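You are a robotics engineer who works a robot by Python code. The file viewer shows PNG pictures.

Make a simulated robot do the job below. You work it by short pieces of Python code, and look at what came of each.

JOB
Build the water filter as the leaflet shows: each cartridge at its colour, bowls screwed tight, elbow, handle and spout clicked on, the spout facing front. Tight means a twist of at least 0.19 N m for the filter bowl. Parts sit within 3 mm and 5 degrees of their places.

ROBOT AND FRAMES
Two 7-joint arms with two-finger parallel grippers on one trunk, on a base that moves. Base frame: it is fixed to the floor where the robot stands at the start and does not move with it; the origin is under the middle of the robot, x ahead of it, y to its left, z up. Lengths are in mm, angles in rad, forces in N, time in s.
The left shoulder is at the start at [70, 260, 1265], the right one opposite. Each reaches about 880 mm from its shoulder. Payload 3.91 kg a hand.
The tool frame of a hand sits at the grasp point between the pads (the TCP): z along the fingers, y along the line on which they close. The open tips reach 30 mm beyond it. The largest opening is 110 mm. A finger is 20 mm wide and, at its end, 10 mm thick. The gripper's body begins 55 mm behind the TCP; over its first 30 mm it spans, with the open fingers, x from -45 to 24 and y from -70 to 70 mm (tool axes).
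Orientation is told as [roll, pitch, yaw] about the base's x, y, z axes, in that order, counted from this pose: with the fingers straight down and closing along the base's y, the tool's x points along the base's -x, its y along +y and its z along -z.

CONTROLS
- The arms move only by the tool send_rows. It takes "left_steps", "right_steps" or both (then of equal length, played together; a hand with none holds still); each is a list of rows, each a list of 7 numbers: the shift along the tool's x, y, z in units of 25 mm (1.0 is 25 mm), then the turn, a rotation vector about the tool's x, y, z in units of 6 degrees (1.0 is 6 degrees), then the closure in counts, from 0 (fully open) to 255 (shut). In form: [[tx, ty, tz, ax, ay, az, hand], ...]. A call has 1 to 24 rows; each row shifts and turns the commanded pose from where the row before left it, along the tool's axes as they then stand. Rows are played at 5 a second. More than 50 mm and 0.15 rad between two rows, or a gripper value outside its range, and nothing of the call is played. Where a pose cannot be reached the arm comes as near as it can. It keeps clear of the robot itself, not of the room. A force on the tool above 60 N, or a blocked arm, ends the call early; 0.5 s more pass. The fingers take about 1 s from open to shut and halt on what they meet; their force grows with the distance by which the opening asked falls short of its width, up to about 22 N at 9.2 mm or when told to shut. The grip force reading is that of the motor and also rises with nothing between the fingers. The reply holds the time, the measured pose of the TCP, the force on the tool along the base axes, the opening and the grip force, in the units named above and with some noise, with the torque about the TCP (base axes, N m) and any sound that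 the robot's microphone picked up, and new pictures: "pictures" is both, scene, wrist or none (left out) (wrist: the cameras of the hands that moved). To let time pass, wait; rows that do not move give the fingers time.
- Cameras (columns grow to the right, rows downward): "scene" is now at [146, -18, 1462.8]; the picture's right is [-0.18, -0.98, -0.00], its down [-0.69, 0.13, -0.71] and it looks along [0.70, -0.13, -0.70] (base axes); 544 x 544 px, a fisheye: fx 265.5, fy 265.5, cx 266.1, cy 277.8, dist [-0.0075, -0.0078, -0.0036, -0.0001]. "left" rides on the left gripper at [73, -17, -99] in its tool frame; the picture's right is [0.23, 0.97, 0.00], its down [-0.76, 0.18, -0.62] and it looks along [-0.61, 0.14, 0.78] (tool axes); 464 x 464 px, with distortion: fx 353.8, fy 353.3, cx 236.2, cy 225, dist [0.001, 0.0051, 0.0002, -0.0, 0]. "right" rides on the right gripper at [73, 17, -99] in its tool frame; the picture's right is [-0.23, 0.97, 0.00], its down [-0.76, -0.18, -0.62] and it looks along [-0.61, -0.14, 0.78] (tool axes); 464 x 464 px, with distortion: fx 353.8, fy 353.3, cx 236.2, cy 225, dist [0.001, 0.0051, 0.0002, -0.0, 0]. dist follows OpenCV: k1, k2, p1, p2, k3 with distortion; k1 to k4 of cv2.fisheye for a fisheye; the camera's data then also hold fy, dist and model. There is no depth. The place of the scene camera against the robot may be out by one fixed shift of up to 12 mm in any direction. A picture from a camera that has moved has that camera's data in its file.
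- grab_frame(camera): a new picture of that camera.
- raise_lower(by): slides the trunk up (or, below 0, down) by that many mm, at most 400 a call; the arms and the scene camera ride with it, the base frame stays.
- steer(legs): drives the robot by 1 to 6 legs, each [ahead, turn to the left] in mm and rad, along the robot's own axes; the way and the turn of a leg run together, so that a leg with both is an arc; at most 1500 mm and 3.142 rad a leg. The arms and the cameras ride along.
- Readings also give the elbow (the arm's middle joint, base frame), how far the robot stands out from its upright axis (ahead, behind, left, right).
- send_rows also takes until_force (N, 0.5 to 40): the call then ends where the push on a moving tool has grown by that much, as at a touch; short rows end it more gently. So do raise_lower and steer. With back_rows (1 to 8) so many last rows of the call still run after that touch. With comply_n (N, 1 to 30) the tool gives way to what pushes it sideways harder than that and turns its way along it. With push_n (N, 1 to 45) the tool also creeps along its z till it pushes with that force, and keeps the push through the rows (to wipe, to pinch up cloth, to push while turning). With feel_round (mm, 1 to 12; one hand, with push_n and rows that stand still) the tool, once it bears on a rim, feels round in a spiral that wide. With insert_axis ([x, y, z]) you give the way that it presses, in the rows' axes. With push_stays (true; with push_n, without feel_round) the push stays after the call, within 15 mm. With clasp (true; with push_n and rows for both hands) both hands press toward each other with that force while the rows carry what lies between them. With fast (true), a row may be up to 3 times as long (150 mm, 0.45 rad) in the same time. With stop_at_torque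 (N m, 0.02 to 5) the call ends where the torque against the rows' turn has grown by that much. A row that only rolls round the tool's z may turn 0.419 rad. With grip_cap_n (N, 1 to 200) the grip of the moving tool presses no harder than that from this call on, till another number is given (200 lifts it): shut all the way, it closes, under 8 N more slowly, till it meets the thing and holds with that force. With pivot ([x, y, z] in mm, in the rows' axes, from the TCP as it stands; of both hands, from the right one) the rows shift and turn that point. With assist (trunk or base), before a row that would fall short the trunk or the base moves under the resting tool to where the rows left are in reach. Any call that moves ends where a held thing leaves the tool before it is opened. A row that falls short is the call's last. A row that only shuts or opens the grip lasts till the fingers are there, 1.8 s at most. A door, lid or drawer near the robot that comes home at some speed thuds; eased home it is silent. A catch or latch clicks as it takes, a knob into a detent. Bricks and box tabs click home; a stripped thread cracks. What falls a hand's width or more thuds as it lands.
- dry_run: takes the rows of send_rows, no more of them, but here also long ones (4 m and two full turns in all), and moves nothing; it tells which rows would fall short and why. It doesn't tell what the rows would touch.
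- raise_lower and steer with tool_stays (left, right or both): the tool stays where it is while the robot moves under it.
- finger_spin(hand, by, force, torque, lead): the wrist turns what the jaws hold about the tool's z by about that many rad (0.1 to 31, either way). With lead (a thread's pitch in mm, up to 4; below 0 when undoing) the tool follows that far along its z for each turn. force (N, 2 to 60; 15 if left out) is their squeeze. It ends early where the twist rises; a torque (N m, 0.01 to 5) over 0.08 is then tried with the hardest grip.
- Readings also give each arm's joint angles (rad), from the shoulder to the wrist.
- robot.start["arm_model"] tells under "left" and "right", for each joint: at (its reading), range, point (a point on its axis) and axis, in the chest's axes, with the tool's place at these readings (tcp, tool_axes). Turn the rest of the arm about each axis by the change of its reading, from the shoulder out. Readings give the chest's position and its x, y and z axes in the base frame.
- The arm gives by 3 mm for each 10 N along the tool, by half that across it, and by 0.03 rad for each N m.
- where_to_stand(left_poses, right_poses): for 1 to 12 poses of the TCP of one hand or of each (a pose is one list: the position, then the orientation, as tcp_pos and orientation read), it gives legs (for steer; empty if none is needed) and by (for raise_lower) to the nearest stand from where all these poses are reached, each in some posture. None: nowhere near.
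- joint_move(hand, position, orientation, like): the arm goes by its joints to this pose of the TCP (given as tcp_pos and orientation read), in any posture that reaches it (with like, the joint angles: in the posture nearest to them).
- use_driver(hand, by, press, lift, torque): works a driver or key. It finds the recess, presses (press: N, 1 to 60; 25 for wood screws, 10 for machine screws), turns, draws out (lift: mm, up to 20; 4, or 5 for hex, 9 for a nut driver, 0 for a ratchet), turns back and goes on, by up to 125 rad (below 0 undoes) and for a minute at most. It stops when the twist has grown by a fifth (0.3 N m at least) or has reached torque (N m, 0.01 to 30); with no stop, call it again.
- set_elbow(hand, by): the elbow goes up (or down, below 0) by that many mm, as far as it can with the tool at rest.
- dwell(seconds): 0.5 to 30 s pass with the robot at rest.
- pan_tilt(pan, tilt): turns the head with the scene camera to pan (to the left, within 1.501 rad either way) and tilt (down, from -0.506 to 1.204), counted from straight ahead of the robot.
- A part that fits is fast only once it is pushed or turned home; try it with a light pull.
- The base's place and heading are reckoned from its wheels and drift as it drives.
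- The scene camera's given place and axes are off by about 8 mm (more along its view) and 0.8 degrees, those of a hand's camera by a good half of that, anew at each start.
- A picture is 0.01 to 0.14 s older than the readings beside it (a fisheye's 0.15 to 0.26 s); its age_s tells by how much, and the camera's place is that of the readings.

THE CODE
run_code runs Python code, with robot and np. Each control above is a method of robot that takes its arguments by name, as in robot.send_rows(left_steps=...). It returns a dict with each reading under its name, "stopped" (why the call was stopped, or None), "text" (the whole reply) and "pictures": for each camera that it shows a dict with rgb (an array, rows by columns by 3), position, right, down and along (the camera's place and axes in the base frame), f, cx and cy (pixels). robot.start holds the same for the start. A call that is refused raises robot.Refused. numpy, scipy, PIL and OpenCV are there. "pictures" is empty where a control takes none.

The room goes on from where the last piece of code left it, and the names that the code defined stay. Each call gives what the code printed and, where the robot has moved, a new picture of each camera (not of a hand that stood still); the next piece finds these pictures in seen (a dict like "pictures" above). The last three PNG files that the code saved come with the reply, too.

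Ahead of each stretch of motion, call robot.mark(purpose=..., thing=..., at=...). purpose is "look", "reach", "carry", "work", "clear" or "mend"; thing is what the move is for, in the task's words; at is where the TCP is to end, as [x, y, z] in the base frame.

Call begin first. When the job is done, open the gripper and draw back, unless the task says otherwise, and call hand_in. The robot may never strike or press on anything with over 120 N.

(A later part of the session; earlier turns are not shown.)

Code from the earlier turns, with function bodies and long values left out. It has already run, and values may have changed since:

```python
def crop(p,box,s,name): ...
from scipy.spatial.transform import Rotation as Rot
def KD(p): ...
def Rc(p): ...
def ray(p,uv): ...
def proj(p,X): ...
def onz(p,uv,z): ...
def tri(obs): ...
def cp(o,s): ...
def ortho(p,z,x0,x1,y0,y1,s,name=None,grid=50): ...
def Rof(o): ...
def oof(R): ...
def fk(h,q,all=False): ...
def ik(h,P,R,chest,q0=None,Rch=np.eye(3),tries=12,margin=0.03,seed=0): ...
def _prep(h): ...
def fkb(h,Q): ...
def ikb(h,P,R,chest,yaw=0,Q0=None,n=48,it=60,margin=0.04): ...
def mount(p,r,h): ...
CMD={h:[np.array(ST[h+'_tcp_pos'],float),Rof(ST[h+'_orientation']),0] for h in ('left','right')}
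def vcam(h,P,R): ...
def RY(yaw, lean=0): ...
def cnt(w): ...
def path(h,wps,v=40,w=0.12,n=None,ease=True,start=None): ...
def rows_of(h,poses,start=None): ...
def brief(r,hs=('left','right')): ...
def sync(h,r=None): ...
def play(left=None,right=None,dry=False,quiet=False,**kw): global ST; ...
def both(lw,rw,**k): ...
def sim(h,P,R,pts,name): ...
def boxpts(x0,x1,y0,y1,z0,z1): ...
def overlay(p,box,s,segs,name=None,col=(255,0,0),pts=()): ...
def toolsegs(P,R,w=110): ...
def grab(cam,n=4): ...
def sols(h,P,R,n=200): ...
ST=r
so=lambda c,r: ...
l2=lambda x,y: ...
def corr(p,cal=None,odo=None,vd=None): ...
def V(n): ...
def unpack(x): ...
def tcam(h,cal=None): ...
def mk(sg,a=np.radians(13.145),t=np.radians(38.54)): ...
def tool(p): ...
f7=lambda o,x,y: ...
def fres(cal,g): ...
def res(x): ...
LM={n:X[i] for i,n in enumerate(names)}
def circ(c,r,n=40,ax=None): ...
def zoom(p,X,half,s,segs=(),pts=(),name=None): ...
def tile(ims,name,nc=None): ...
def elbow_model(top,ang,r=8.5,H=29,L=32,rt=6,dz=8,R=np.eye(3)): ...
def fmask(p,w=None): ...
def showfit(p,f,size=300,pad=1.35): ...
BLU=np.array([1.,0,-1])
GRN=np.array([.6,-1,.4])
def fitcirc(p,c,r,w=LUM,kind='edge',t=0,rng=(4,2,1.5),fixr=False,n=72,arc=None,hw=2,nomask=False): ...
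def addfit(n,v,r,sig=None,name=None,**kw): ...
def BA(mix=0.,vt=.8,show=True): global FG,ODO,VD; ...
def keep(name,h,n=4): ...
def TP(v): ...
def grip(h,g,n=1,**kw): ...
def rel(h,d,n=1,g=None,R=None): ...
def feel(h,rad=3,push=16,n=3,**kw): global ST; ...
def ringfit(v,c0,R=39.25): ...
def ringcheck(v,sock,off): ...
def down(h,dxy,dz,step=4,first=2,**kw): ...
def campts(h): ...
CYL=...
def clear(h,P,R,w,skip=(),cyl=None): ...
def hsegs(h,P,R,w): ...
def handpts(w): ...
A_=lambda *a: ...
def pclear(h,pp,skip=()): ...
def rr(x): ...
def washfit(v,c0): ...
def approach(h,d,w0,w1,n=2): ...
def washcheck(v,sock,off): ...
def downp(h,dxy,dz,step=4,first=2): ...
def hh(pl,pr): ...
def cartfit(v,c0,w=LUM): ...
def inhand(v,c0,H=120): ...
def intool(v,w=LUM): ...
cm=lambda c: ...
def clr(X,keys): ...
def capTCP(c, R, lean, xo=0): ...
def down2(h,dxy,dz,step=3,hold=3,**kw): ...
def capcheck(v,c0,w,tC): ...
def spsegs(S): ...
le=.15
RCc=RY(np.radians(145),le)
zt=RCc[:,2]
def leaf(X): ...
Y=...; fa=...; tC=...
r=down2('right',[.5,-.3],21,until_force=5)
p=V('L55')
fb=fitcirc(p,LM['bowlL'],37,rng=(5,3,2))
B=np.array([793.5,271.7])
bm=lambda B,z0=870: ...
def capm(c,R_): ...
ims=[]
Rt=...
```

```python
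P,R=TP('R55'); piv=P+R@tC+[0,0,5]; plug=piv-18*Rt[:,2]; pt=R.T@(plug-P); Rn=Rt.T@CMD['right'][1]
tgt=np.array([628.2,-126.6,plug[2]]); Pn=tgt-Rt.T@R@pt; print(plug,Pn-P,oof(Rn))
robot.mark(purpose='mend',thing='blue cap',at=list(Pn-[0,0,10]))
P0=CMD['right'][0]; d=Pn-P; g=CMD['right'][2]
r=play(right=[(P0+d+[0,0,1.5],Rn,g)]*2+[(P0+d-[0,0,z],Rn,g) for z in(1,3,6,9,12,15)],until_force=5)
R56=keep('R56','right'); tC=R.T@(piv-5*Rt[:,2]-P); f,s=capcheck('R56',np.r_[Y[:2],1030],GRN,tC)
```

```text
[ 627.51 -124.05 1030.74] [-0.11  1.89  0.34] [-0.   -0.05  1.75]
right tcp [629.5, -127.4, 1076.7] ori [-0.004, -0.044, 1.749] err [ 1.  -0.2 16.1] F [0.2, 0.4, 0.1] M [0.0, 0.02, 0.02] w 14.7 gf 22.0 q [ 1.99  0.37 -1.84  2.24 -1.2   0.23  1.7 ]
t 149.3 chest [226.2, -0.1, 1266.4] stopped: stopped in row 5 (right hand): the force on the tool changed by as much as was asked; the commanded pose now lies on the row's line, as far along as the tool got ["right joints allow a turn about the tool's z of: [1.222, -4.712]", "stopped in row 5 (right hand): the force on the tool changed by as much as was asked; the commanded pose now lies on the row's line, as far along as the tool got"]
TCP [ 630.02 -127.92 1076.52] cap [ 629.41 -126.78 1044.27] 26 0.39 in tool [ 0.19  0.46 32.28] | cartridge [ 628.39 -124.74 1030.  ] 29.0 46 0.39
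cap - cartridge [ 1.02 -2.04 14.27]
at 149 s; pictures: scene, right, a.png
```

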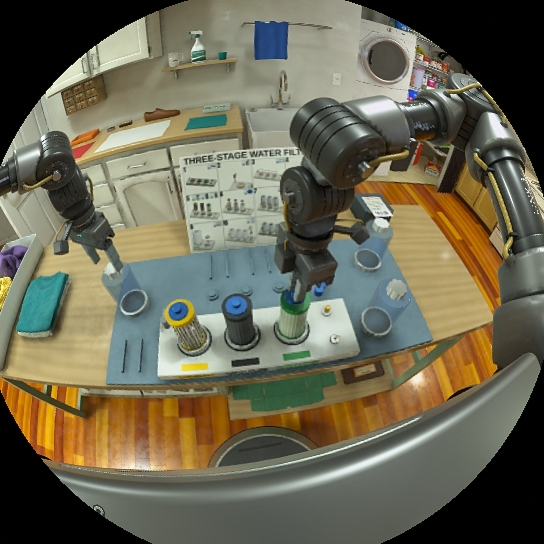

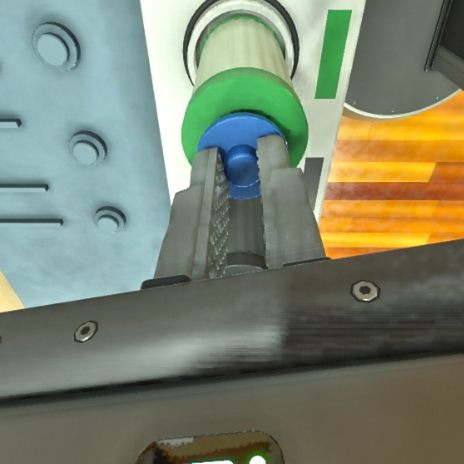

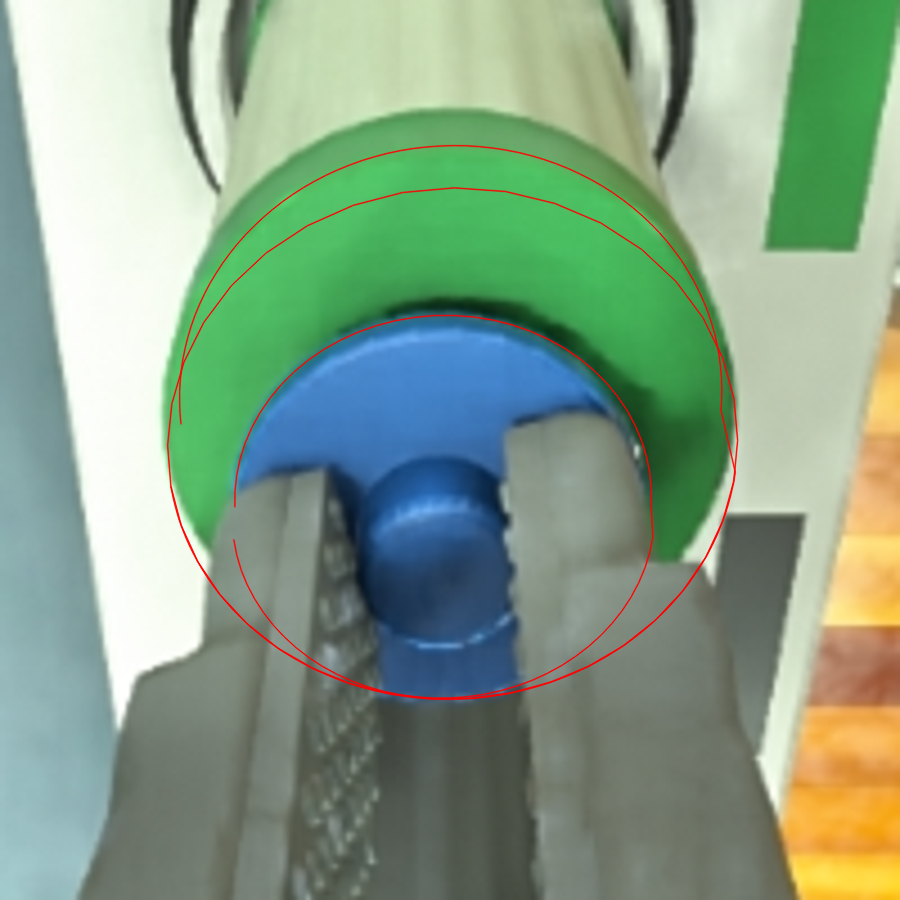

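```python
f,s=capcheck('R56',np.r_[629,-128.4,1030],GRN,tC)
P0,RR,g=CMD['right']; dxy=-(f['c']-s['c'])*[.6,.75,0]; print(dxy)
r=play(right=[(P0+dxy+[0,0,1],RR,g)]*2+[(P0+dxy-[0,0,z],RR,g) for z in(1,3,6,9,12,15)],until_force=5)
if r['right_tcp_pos'][2]>1072: r=feel('right',3,8)
R57=keep('R57','right'); f,s=capcheck('R57',np.r_[629,-128,1030],GRN,tC)
```

```text
TCP [ 630.02 -127.92 1076.52] cap [ 629.41 -126.78 1044.27] 26 0.39 in tool [ 0.19  0.46 32.28] | cartridge [ 628.39 -124.74 1030.  ] 29.0 46 0.39
cap - cartridge [ 1.02 -2.04 14.27]
[-0.61  1.53 -0.  ]
right tcp [629.3, -127.2, 1076.4] ori [-0.004, -0.044, 1.749] err [ 0.4 -1.3 14.7] F [0.2, 0.7, -0.1] M [-0.05, -0.01, 0.02] w 14.7 gf 22.2 q [ 1.99  0.37 -1.84  2.25 -1.2   0.22  1.7 ]
t 150.9 chest [226.5, 0.3, 1266.3] stopped: stopped in row 6 (right hand): the force on the tool changed by as much as was asked; the commanded pose now lies on the row's line, as far along as the tool got ["right joints allow a turn about the tool's z of: [1.222, -4.712]", "stopped in row 6 (right hand): the force on the tool changed by as much as was asked; the commanded pose now lies on the row's line, as far along as the tool got"]
right tcp [631.5, -126.4, 1065.1] ori [0.012, -0.027, 1.749] err [  2.2   0.8 -11.3] F [-1.1, -0.3, 1.5] M [-0.03, -0.03, 0.0] w 14.7 gf 22.2 q [ 1.96  0.35 -1.85  2.22 -1.21  0.22  1.69]
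t 160.4 chest [226.7, 0.3, 1266.2] stopped: stopped in row 3 (right hand): it sank and bears again, or is held from two sides; the commanded pose is now the measured one ["right joints allow a turn about the tool's z of: [1.222, -4.712]", 'the right tool went since the first touch: [2.8, -0.3, -10.0]', 'stopped in row 3 (right hand): it sank and bears again, or is held from two sides; the commanded pose is now the measured one']
TCP [ 630.33 -126.21 1065.73] cap [ 629.49 -125.2  1033.47] 24 0.35 in tool [-0.25  0.24 32.28] | cartridge [ 629.11 -126.   1030.  ] 29.0 46 0.07
cap - cartridge [0.38 0.8  3.47]
at 160 s; pictures: scene, right, a.png
```

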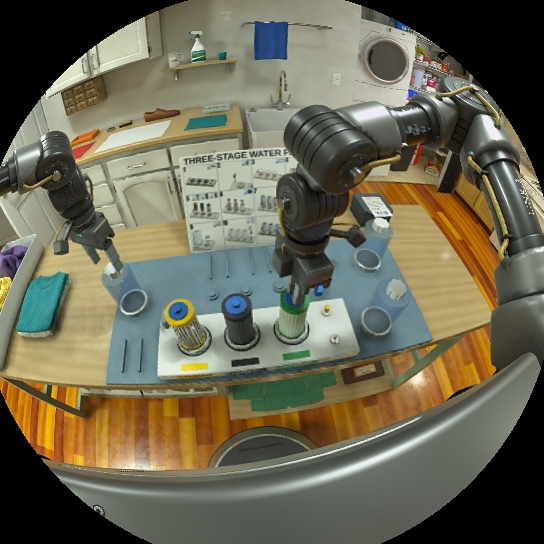

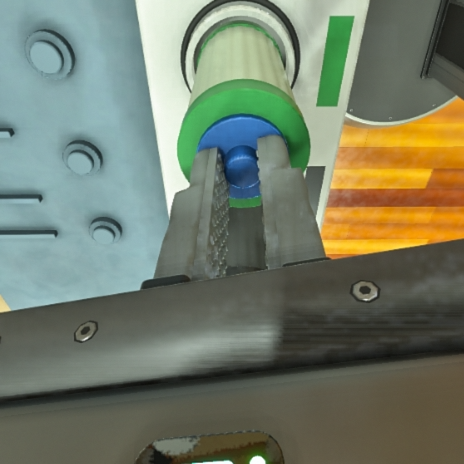

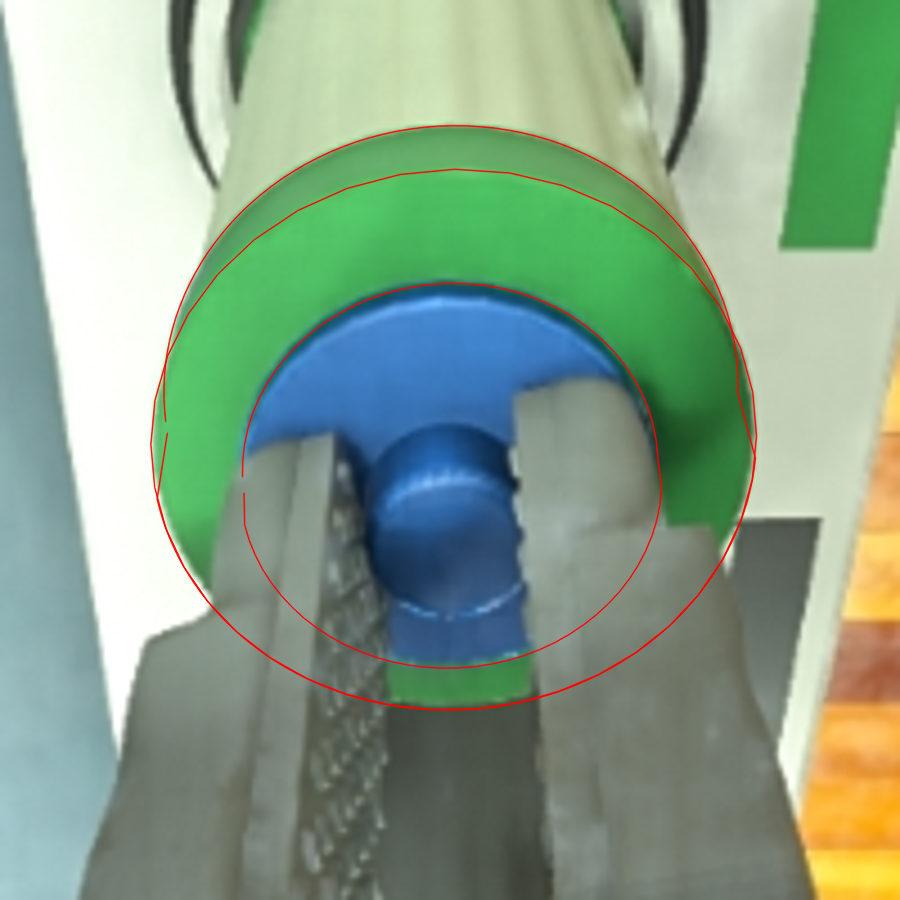

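```python
CYL['green']=(628.5,-127.4,29,1042)
robot.mark(purpose='clear',thing='blue cap',at=[630,-135,1100])
r=grip('right',cnt(30),quiet=True)
KN=np.r_[LM['bowlN'][:2],1027.]; RN=RY(1.0); P0=CMD['right'][0]
pr=path('right',[(P0+[0,-3,30],None,cnt(34)),([620,-270,1108],RY(1.3),cnt(56)),(KN+[0,3,56],RN,cnt(62)),(KN+[0,0,46],RN)],v=40)
P,R=TP('L55'); GL=np.array([793.8,272.3,1040.]); d=GL-P; d[:2]*=.85
pl=path('left',[(CMD['left'][0]+d*[1,1,.4],),(CMD['left'][0]+d,None,cnt(56))],v=8)
print(d,pclear('right',pr,skip=('green',)))
robot.mark(purpose='reach',thing='filter bowl',at=list(GL))
r=play(left=pl,right=pr)
def bowlfit(v,c0,**k): return fitcirc(V(v),c0,36.9,rng=(7,3,2),n=144,**k)
L58=keep('L58','left'); P,R=TP('L58'); fb=bowlfit('L58',LM['bowlL']); print(P,fb['c'],fb['r'],fb['n'],fb['rms'],R.T@(fb['c']-P))
a=overlay(V('L58'),(110,0,370,260),3,[fb['curve'],circ(np.r_[fb['c'][:2],1027],21.7)])
R58=keep('R58','right'); P,R=TP('R58'); fn=bowlfit('R58',LM['bowlN']); print(P,fn['c'],fn['r'],fn['n'],fn['rms'])
tile([a,overlay(V('R58'),(110,0,370,260),3,[fn['curve'],circ(np.r_[fn['c'][:2],1027],21.7)])],'a.png')
```

```text
[  3.15  -1.34 -33.84] (16, 'knobN', [612.0, -356.0, 1073.0])
left tcp [794.2, 273.2, 1041.0] ori [-0.004, 0.003, -0.496] err [-1.5  3.   1.8] F [-0.8, -0.8, -0.7] M [0.01, -0.01, -0.01] w 55.8 gf 0.0 q [ 1.96  0.5  -2.15  1.61 -1.17  0.32  2.15]
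right tcp [612.3, -355.9, 1073.7] ori [0.0, 0.0, 0.999] err [ 0.6 -0.3  0.7] F [-0.5, -0.6, 0.2] M [0.02, 0.01, -0.01] w 61.7 gf 0.1 q [ 2.24  0.96 -2.2   2.35 -1.27  0.22  1.88]
t 163.4 chest [225.5, 0.4, 1266.7] stopped: None ["left joints allow a turn about the tool's z of: [5.236, -0.873]", "right joints allow a turn about the tool's z of: [1.047, -4.887]"]
[ 793.67  272.39 1039.99] [794.21 271.83 885.6 ] 36.99418317812577 124 0.06832835221387962 [ -1.26   0.5  154.38]
[ 612.06 -356.34 1073.35] [ 612.31 -354.97  885.43] 36.97386713252966 110 0.07855730223950787
at 163 s; pictures: scene, right, left, a.png
```

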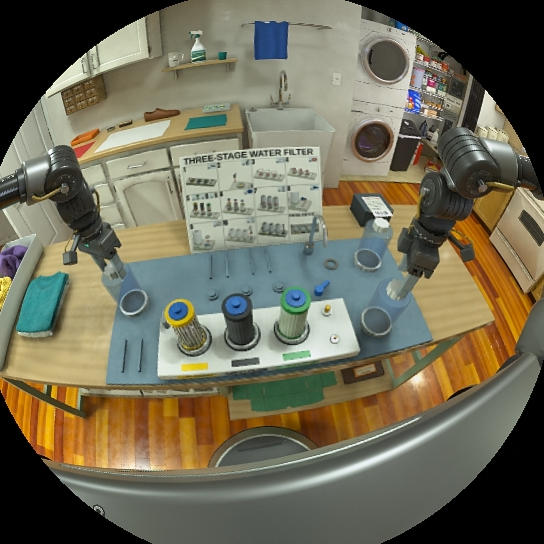

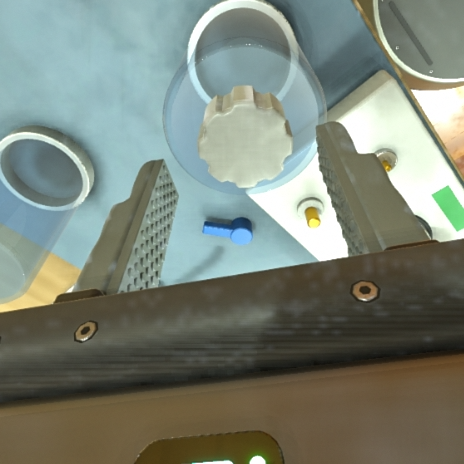

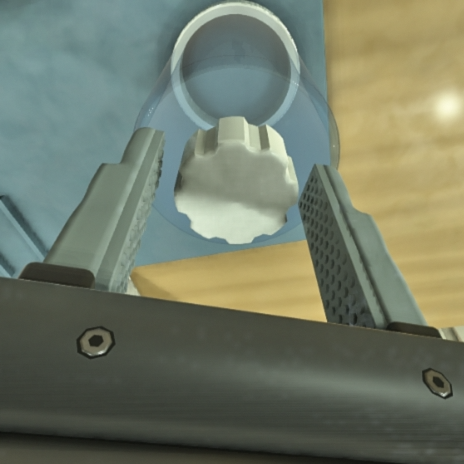

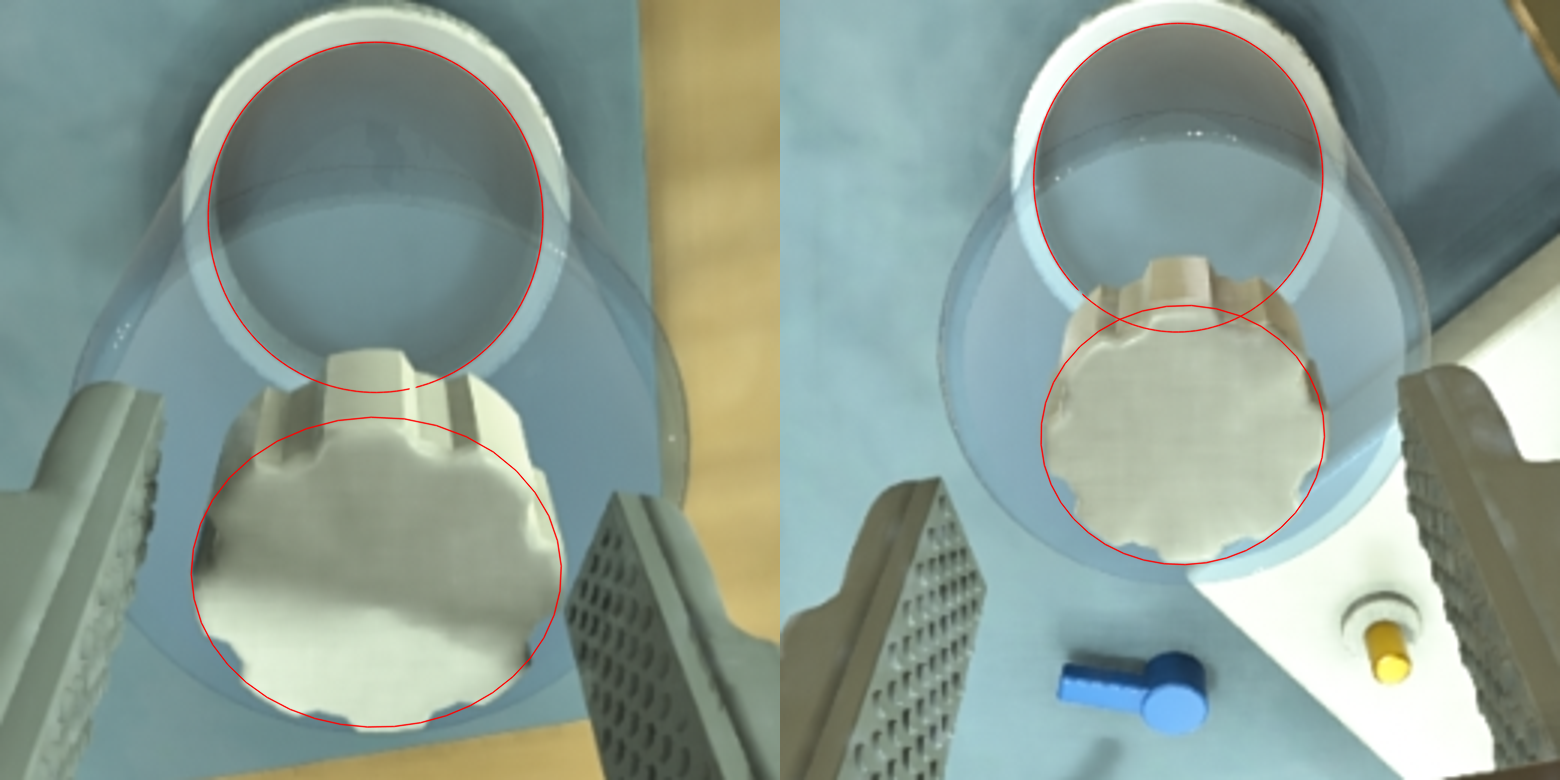

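```python
r=play(left=rel('left',[.5,-.3,0],1,g=cnt(52)),quiet=True)
r=grip('left',cnt(28))
def bowlin(v,zc=None):
    "collar centre in the tool frame, from its known radius"
    p=V(v); P,R=TP(v); f=fitcirc(p,P+R@[0,0,154.5] if zc is None else zc,37,rng=(7,3,2),n=144); c=p['position']+(f['c']-p['position'])*37/f['r']; return R.T@(f['c']-P),R.T@(c-P),f
L59=keep('L59','left'); tB,tB2,f=bowlin('L59'); print(tB,tB2,f['r'],f['n'],f['rms']); P,R=TP('L59'); aB=R.T@[0,0,-1.]; print(aB)
_=overlay(V('L59'),(110,0,370,260),3,[f['curve'],circ(np.r_[f['c'][:2],1027],21.7)],'a.png')
Sy=LM['ysock']; RS=RY(-0.8); P0=CMD['left'][0]; TB=np.array([Sy[0],Sy[1],0])-(RS@(tB+15.6*aB))
pl=path('left',[(P0+[-4,-4,70],),([755,225,1195],RY(-.6)),([680,135,1232],RS),(TB+[0,0,1048],),(TB+[0,0,1010],),(TB+[0,0,932],)],v=36)
print(TB,len(pl),robot.dry_run(left_steps=rows_of('left',pl))['text'])
print(np.array([p[0] for p in pl]).round())
```

```text
left tcp [793.9, 271.6, 1040.3] ori [-0.005, 0.006, -0.496] err [-2.3  1.7  1.1] F [0.8, 0.6, 0.7] M [0.02, -0.01, -0.02] w 43.0 gf 22.2 q [ 1.96  0.5  -2.15  1.61 -1.17  0.33  2.14]
t 165.0 chest [225.9, 0.3, 1266.7] stopped: None ["left joints allow a turn about the tool's z of: [5.236, -0.873]"]
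[ -0.34   0.37 154.5 ] [ -0.47   0.41 154.97] 36.9282480838167 120 0.05587326989982454
[-0.    0.01  1.  ]
[640.98  96.15 170.1 ] 14 every row is in reach
[[ 796.  269. 1062.]
 [ 793.  267. 1097.]
 [ 788.  261. 1131.]
 [ 775.  247. 1165.]
 [ 758.  229. 1191.]
 [ 740.  208. 1208.]
 [ 719.  181. 1221.]
 [ 695.  152. 1230.]
 [ 670.  124. 1231.]
 [ 642.   97. 1221.]
 [ 641.   96. 1191.]
 [ 641.   96. 1154.]
 [ 641.   96. 1118.]
 [ 641.   96. 1102.]]
at 165 s; pictures: scene, left, a.png
```

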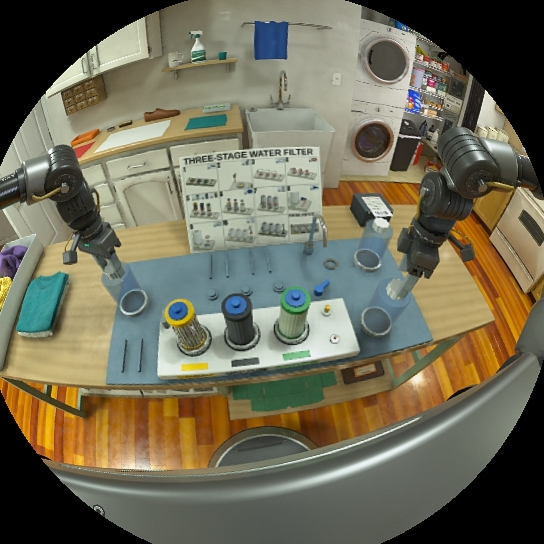

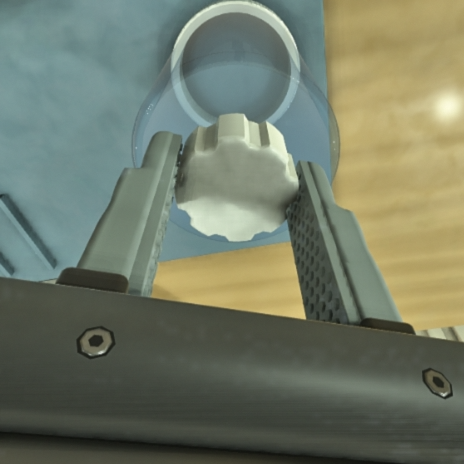

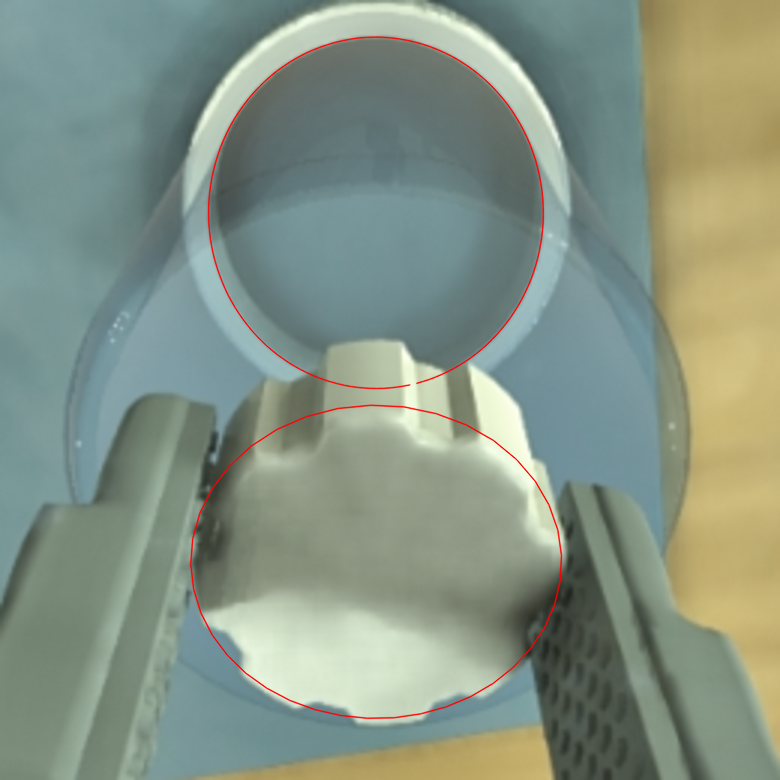

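```python
robot.mark(purpose='carry',thing='filter bowl',at=list(TB+[0,0,918]))
pl=path('left',[(P0+[-4,-4,70],),([755,225,1195],RY(-.6)),([680,135,1232],RS),(TB+[1,1,1054],),(TB+[0,0,1040],)],v=36)
r=play(left=pl)
L60=keep('L60','left'); tB_,tB2,f=bowlin('L60'); P,R=TP('L60'); print(tB_,f['r'],f['n'],f['rms'],'collar',f['c'],'socket',Sy)
_=overlay(V('L60'),(130,0,340,200),5,[f['curve'],circ(np.r_[Sy[:2],1030],29),circ(Sy,32)],'a.png')
```

```text
left tcp [639.6, 99.5, 1210.7] ori [-0.004, 0.001, -0.797] err [-1.4  3.4  0.6] F [0.0, -0.3, -1.4] M [0.01, -0.02, 0.01] w 43.0 gf 22.3 q [ 2.35  0.27 -1.85  2.06 -1.14  0.63  2.59]
t 167.9 chest [226.9, -1.1, 1267.6] stopped: None ["left joints allow a turn about the tool's z of: [5.585, -0.349]"]
[ -0.35   0.37 154.5 ] 36.96664221401606 101 0.09898144732860442 collar [ 639.43   98.8  1056.39] socket [641.59  96.18 920.2 ]
at 168 s; pictures: scene, left, a.png
```

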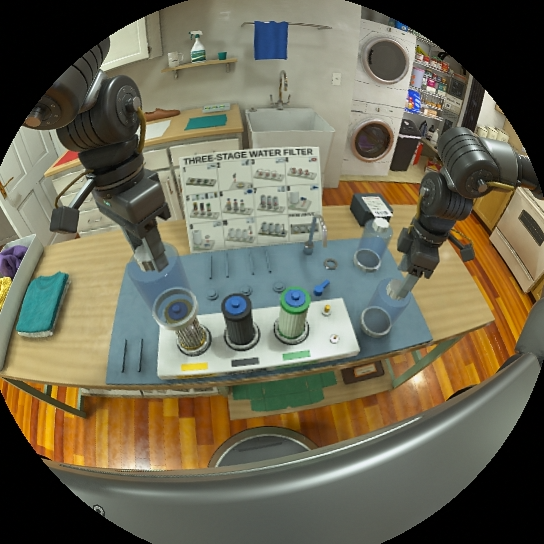

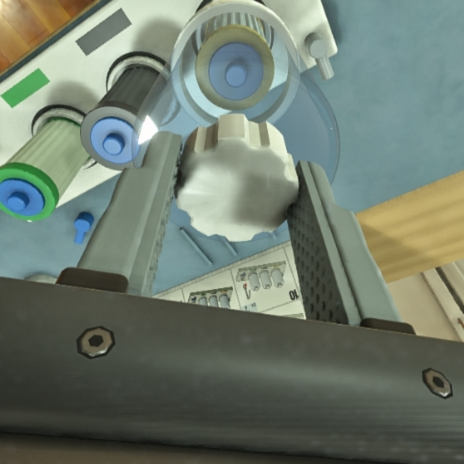

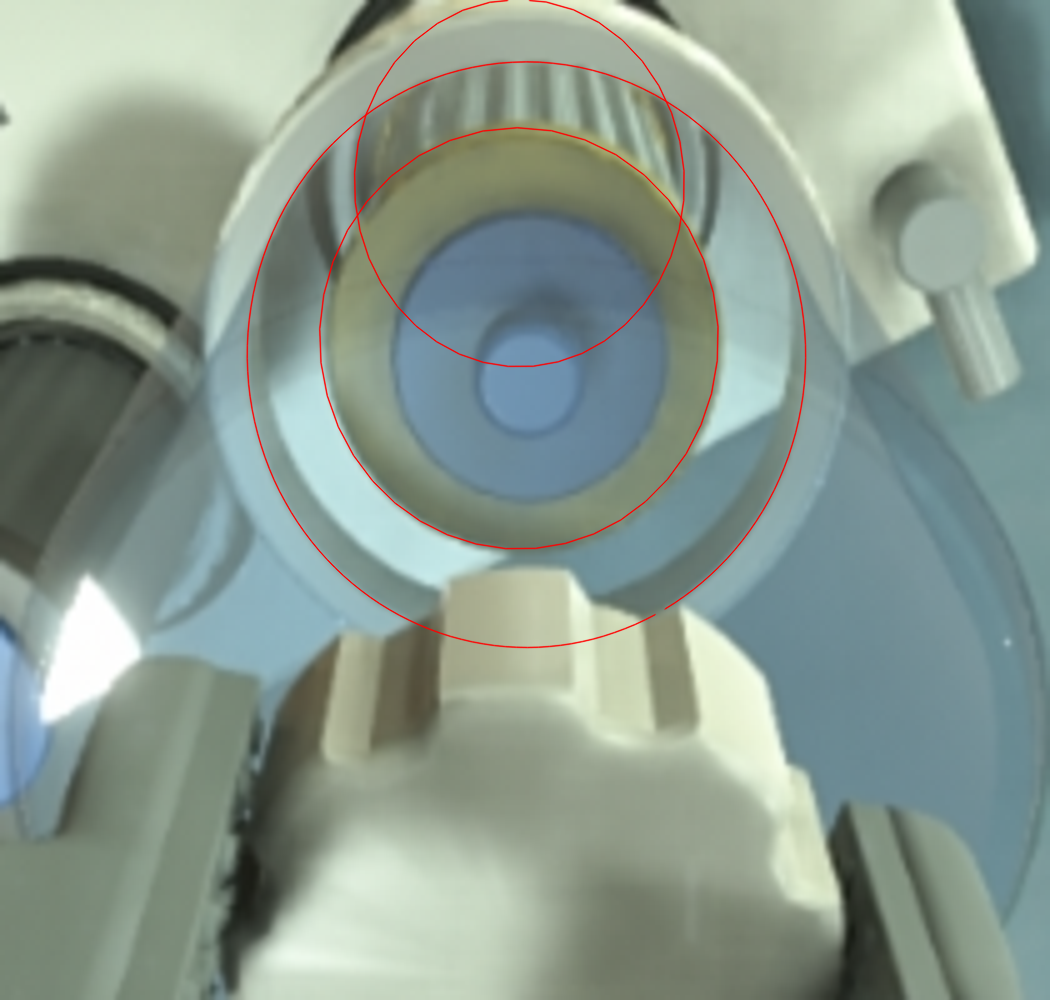

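```python
P0,RR,g=CMD['left']; dxy=np.array([1.8,-2.2,0]); dz=(f['c'][2]-15.6)-928
r=play(left=path('left',[(P0+dxy-[0,0,20],),(P0+dxy-[0,0,dz],)],v=24))
L61=keep('L61','left'); tB_,tB2,f=bowlin('L61'); P,R=TP('L61'); print(tB_,f['r'],f['n'],f['rms'],'collar',f['c'],'foot',f['c']+R@aB*15.6,'socket',Sy)
_=overlay(V('L61'),(60,0,400,170),4.5,[f['curve'],circ(Sy,32),circ(Sy-[0,0,13],39.3),circ(LM['ksock'],32),circ(LM['ksock']-[0,0,13],39.3),circ([689.5,160.5,933.5],8)],'a.png')
S61=keep('S61','scene'); _=zoom(V('S61'),Sy,32,14,[circ(Sy,36),circ(f['c']-[0,0,15.6],43)],name='b.png')
```

```text
left tcp [640.9, 95.4, 1098.7] ori [-0.002, -0.001, -0.797] err [-1.9  1.5  1.4] F [1.1, -0.3, -1.4] M [0.02, 0.0, 0.0] w 43.0 gf 22.0 q [ 2.11  0.23 -1.92  2.14 -1.1   0.33  2.66]
t 169.6 chest [224.7, -0.5, 1266.0] stopped: None ["left joints allow a turn about the tool's z of: [5.585, -0.349]"]
[  1.04  -0.48 154.5 ] 35.52096682204717 81 0.36396336784261835 collar [639.72  95.95 944.65] foot [639.81  95.96 929.05] socket [641.59  96.18 920.2 ]
at 170 s; pictures: scene, left, a.png, b.png
```

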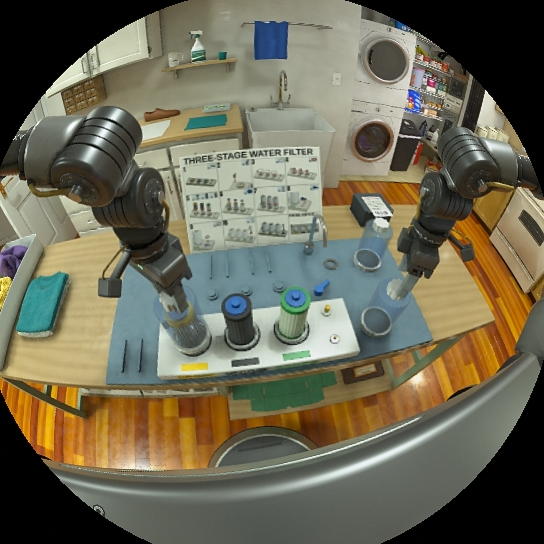

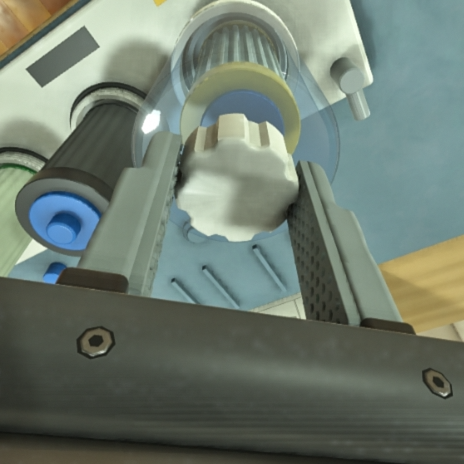

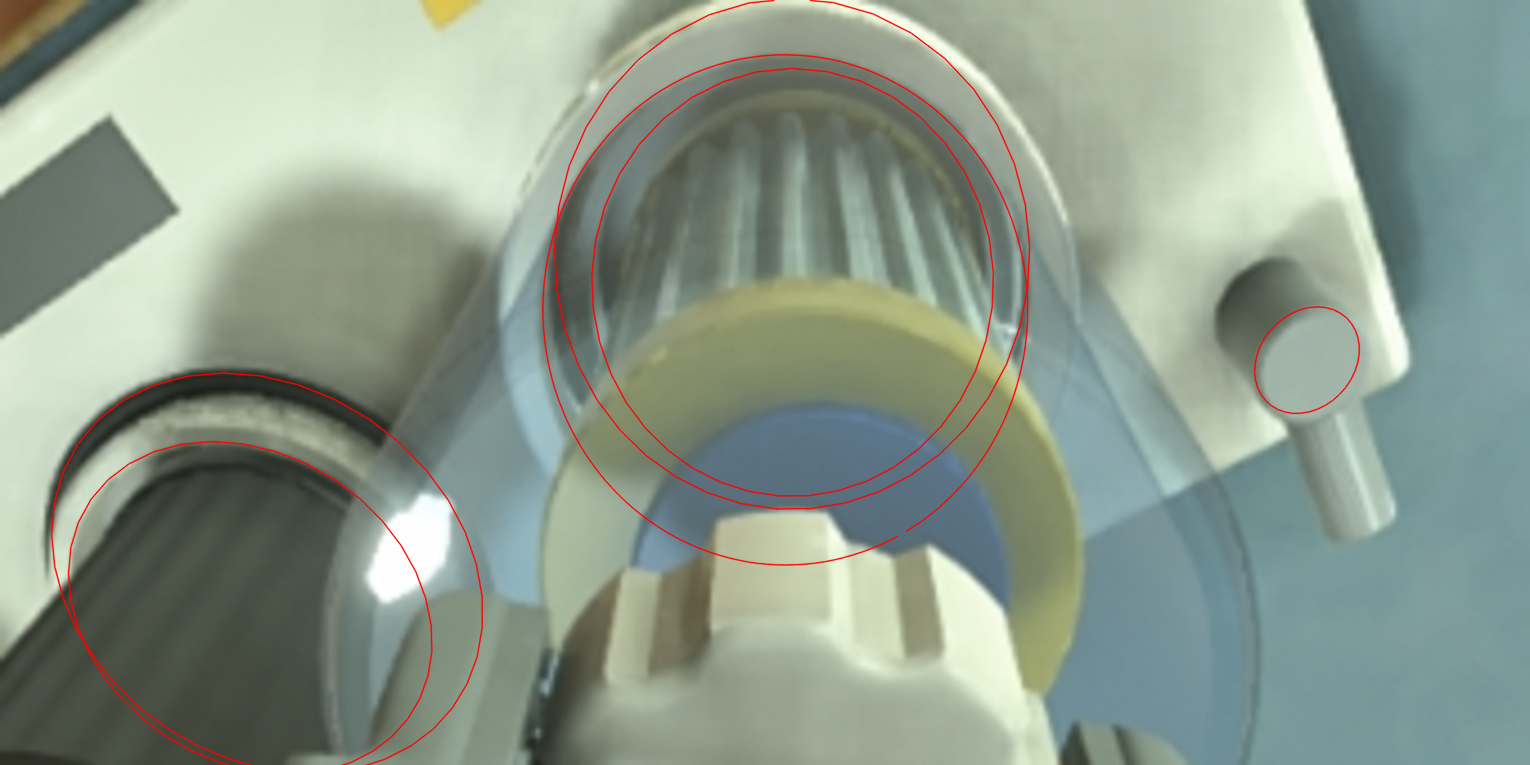

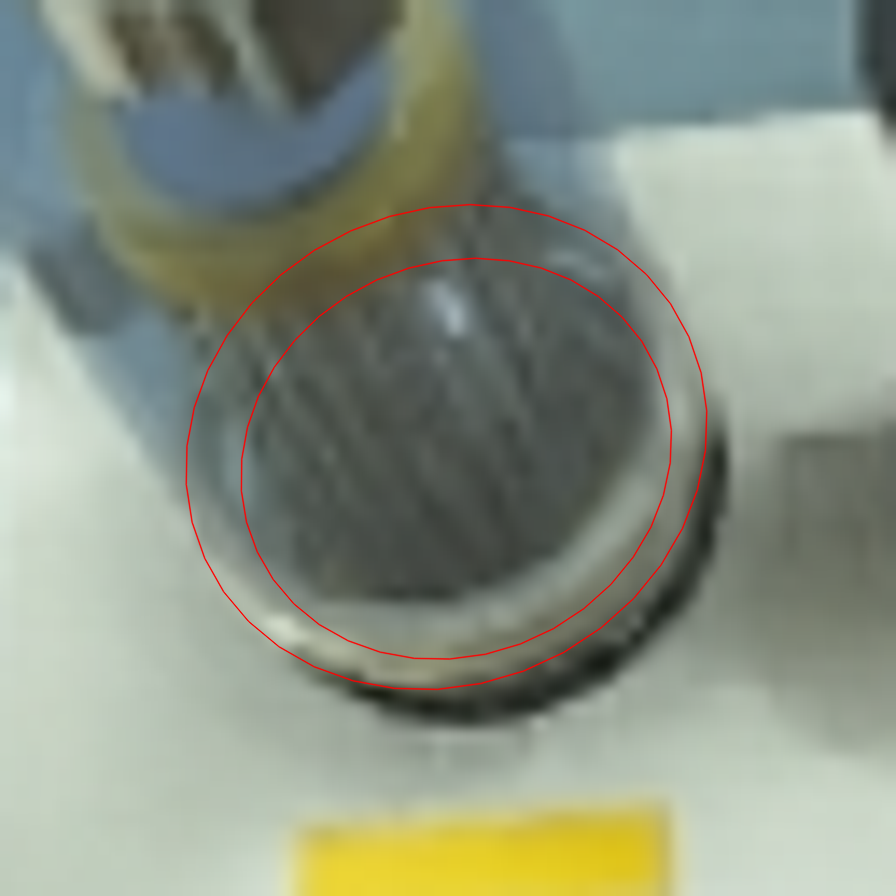

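```python
print('foot',P+R@(tB+15.6*aB))
r=down('left',[.5,0],20,step=2.5,first=2,until_force=4)
L62=keep('L62','left'); P,R=TP('L62'); print('foot',P+R@(tB+15.6*aB))
```

```text
foot [641.38  95.57 929.05]
left tcp [642.0, 94.9, 1089.7] ori [-0.003, 0.001, -0.797] err [-1.3  1.  12.4] F [1.2, -0.5, -2.0] M [-0.03, 0.01, 0.05] w 43.0 gf 22.0 q [ 2.1   0.23 -1.94  2.14 -1.09  0.3   2.66]
t 171.3 chest [226.9, 0.2, 1267.7] stopped: stopped in row 6 (left hand): the force on the tool changed by as much as was asked; the commanded pose now lies on the row's line, as far along as the tool got ["left joints allow a turn about the tool's z of: [5.585, -0.349]", "stopped in row 6 (left hand): the force on the tool changed by as much as was asked; the commanded pose now lies on the row's line, as far along as the tool got"]
foot [642.3   94.91 919.76]
at 171 s; pictures: scene, left
```

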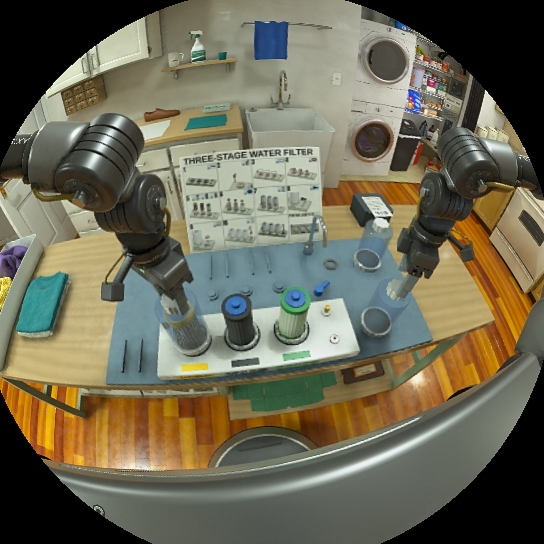

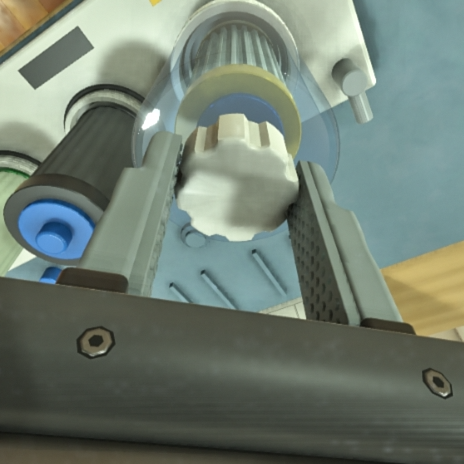

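```python
import inspect
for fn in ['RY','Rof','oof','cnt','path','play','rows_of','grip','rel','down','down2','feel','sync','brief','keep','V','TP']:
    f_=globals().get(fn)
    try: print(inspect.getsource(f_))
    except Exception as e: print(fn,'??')
pl=robot.grab_frame(camera='left'); ps=robot.grab_frame(camera='scene')
print(type(pl), pl.keys())
def pic(x,cam): return x['pictures'][cam] if 'pictures' in x else x
crop(pic(pl,'left'),(0,0,464,464),2,'a.png'); crop(pic(ps,'scene'),(60,130,440,420),2.6,'b.png')
```

```text
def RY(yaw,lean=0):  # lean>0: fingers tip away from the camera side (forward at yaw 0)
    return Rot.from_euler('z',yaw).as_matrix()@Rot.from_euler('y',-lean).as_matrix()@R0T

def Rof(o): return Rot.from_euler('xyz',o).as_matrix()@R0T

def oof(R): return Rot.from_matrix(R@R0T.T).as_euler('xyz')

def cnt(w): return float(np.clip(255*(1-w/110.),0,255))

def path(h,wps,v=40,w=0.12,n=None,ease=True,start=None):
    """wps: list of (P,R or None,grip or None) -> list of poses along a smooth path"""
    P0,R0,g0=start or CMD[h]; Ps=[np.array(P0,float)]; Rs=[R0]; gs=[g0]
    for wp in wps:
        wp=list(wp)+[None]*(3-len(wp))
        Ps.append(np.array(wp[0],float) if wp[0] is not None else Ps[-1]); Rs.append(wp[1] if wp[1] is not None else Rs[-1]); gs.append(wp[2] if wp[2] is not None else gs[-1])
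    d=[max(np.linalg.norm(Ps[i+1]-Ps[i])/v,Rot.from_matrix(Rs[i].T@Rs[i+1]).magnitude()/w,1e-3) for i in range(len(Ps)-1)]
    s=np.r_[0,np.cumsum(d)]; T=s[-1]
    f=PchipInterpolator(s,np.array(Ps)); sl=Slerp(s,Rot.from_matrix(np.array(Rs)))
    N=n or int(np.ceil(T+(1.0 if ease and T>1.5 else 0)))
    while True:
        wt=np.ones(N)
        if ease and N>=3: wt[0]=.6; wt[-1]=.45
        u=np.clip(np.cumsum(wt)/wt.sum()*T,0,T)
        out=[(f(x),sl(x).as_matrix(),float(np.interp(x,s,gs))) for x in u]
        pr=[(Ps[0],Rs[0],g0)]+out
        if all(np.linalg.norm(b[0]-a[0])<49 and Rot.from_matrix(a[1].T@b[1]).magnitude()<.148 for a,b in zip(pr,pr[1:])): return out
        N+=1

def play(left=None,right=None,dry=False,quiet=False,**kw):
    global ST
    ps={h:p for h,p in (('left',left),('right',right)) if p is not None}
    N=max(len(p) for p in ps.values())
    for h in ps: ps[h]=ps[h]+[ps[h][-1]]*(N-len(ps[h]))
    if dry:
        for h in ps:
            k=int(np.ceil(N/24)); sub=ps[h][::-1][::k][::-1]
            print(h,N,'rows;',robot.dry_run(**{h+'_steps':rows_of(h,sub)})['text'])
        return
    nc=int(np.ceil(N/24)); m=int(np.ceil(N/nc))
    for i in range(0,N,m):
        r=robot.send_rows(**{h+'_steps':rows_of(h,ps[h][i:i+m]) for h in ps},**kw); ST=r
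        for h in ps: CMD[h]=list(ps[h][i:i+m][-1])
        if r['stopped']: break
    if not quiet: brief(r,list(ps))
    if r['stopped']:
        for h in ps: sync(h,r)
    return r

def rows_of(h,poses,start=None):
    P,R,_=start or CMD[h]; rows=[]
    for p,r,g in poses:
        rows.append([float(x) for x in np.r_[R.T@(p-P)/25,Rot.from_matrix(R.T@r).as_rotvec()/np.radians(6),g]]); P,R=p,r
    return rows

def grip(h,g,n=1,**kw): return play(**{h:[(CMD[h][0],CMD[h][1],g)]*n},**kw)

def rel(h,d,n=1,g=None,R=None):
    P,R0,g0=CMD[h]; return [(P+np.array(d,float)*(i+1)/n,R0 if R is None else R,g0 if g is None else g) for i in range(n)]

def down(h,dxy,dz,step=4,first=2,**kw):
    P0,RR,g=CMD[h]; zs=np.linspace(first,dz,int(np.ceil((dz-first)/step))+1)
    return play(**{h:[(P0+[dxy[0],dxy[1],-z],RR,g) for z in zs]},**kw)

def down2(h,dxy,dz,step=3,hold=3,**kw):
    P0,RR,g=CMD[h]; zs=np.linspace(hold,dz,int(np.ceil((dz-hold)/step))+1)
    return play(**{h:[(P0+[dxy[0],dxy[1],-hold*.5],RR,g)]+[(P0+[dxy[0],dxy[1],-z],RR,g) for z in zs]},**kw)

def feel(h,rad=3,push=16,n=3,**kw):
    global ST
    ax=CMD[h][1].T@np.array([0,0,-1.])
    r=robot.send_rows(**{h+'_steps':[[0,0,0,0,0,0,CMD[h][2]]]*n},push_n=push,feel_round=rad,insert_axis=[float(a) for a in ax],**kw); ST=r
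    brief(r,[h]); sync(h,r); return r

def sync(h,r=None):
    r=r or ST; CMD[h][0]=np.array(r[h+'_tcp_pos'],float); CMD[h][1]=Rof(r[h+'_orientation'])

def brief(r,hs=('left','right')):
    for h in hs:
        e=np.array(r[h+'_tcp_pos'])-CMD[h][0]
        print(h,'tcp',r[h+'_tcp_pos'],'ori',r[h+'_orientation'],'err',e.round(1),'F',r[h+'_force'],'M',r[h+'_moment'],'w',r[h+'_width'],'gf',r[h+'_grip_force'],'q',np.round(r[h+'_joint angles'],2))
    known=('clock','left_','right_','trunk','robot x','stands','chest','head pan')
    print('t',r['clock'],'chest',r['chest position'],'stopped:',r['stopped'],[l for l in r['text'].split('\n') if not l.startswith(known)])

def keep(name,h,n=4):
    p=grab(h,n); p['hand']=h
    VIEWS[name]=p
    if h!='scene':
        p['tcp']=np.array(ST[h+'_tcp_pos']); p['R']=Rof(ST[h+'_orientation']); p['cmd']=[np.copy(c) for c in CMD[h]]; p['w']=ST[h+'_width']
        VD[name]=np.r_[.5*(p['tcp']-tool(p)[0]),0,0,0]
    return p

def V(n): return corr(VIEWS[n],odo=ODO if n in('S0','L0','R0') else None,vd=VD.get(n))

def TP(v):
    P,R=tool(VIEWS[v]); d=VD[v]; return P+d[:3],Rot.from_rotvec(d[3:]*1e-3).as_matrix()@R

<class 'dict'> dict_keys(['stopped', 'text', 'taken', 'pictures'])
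at 171 s; pictures: a.png, b.png
```

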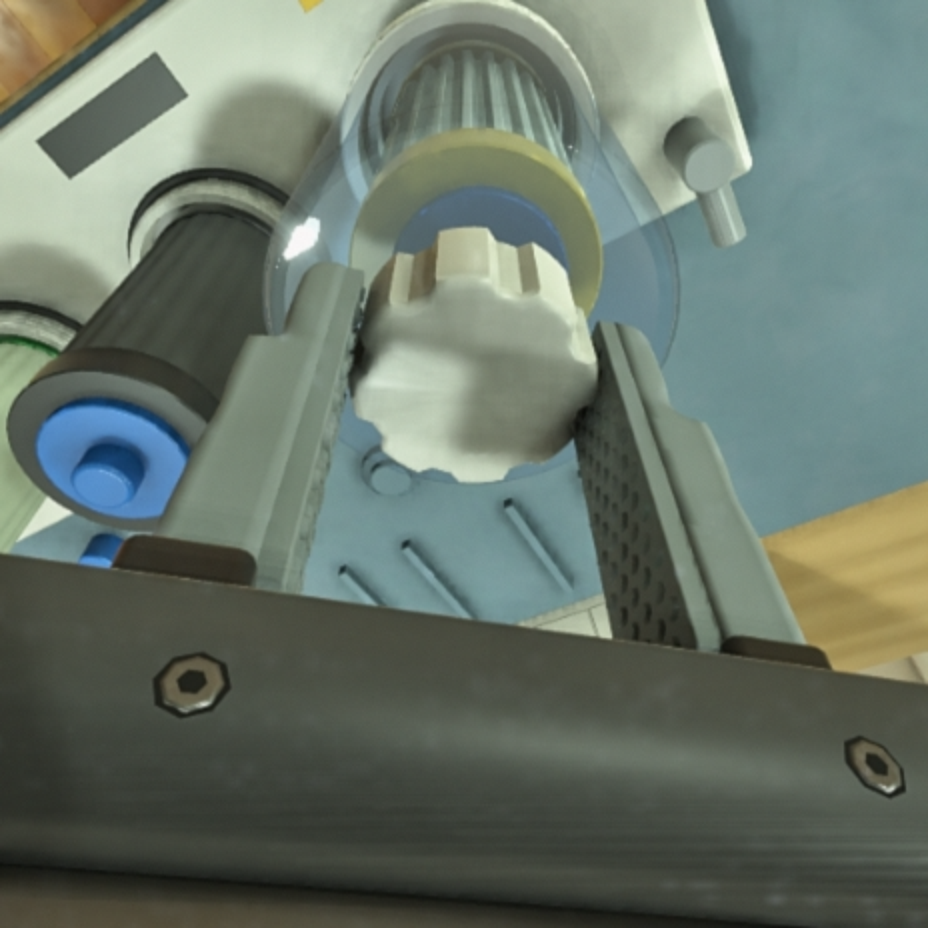

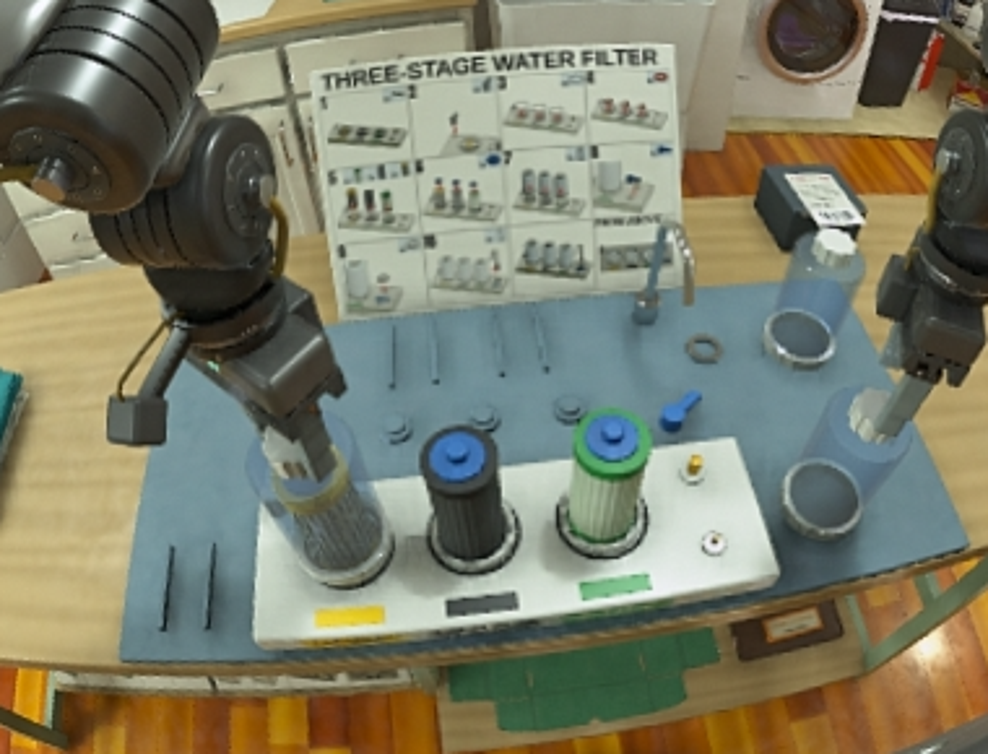

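```python
def turn(h,ang,step=0.4,pre=None,**kw):
    global ST
    n=int(np.ceil(abs(ang)/step)); g=CMD[h][2]
    rows=([] if pre is None else [[float(a) for a in CMD[h][1].T@np.array(pre,float)/25]+[0,0,0,g]])+[[0,0,0,0,0,float(ang/n/np.radians(6)),g]]*n
    r=robot.send_rows(**{h+'_steps':rows},**kw); ST=r
    brief(r,[h]); sync(h,r); print([l for l in r['text'].split('\n') if l.startswith(h+' joints')]); return r
robot.mark(purpose='work',thing='filter bowl',at=[642,96,1079])
r=turn('left',2.1,0.35,pre=[-0.3,0.9,0],push_n=6,stop_at_torque=0.15)
```

```text
left tcp [642.2, 95.5, 1088.9] ori [-0.002, -0.004, -2.897] err [ 0.2  0.6 -0.8] F [2.3, -2.5, 5.1] M [0.04, 0.01, 0.03] w 43.0 gf 22.0 q [ 2.11  0.22 -1.96  2.14 -1.07  0.31  0.56]
t 173.3 chest [226.0, -0.8, 1268.2] stopped: None ["left joints allow a turn about the tool's z of: [3.491, -2.443]"]
["left joints allow a turn about the tool's z of: [3.491, -2.443]"]
at 173 s; pictures: scene, left
```

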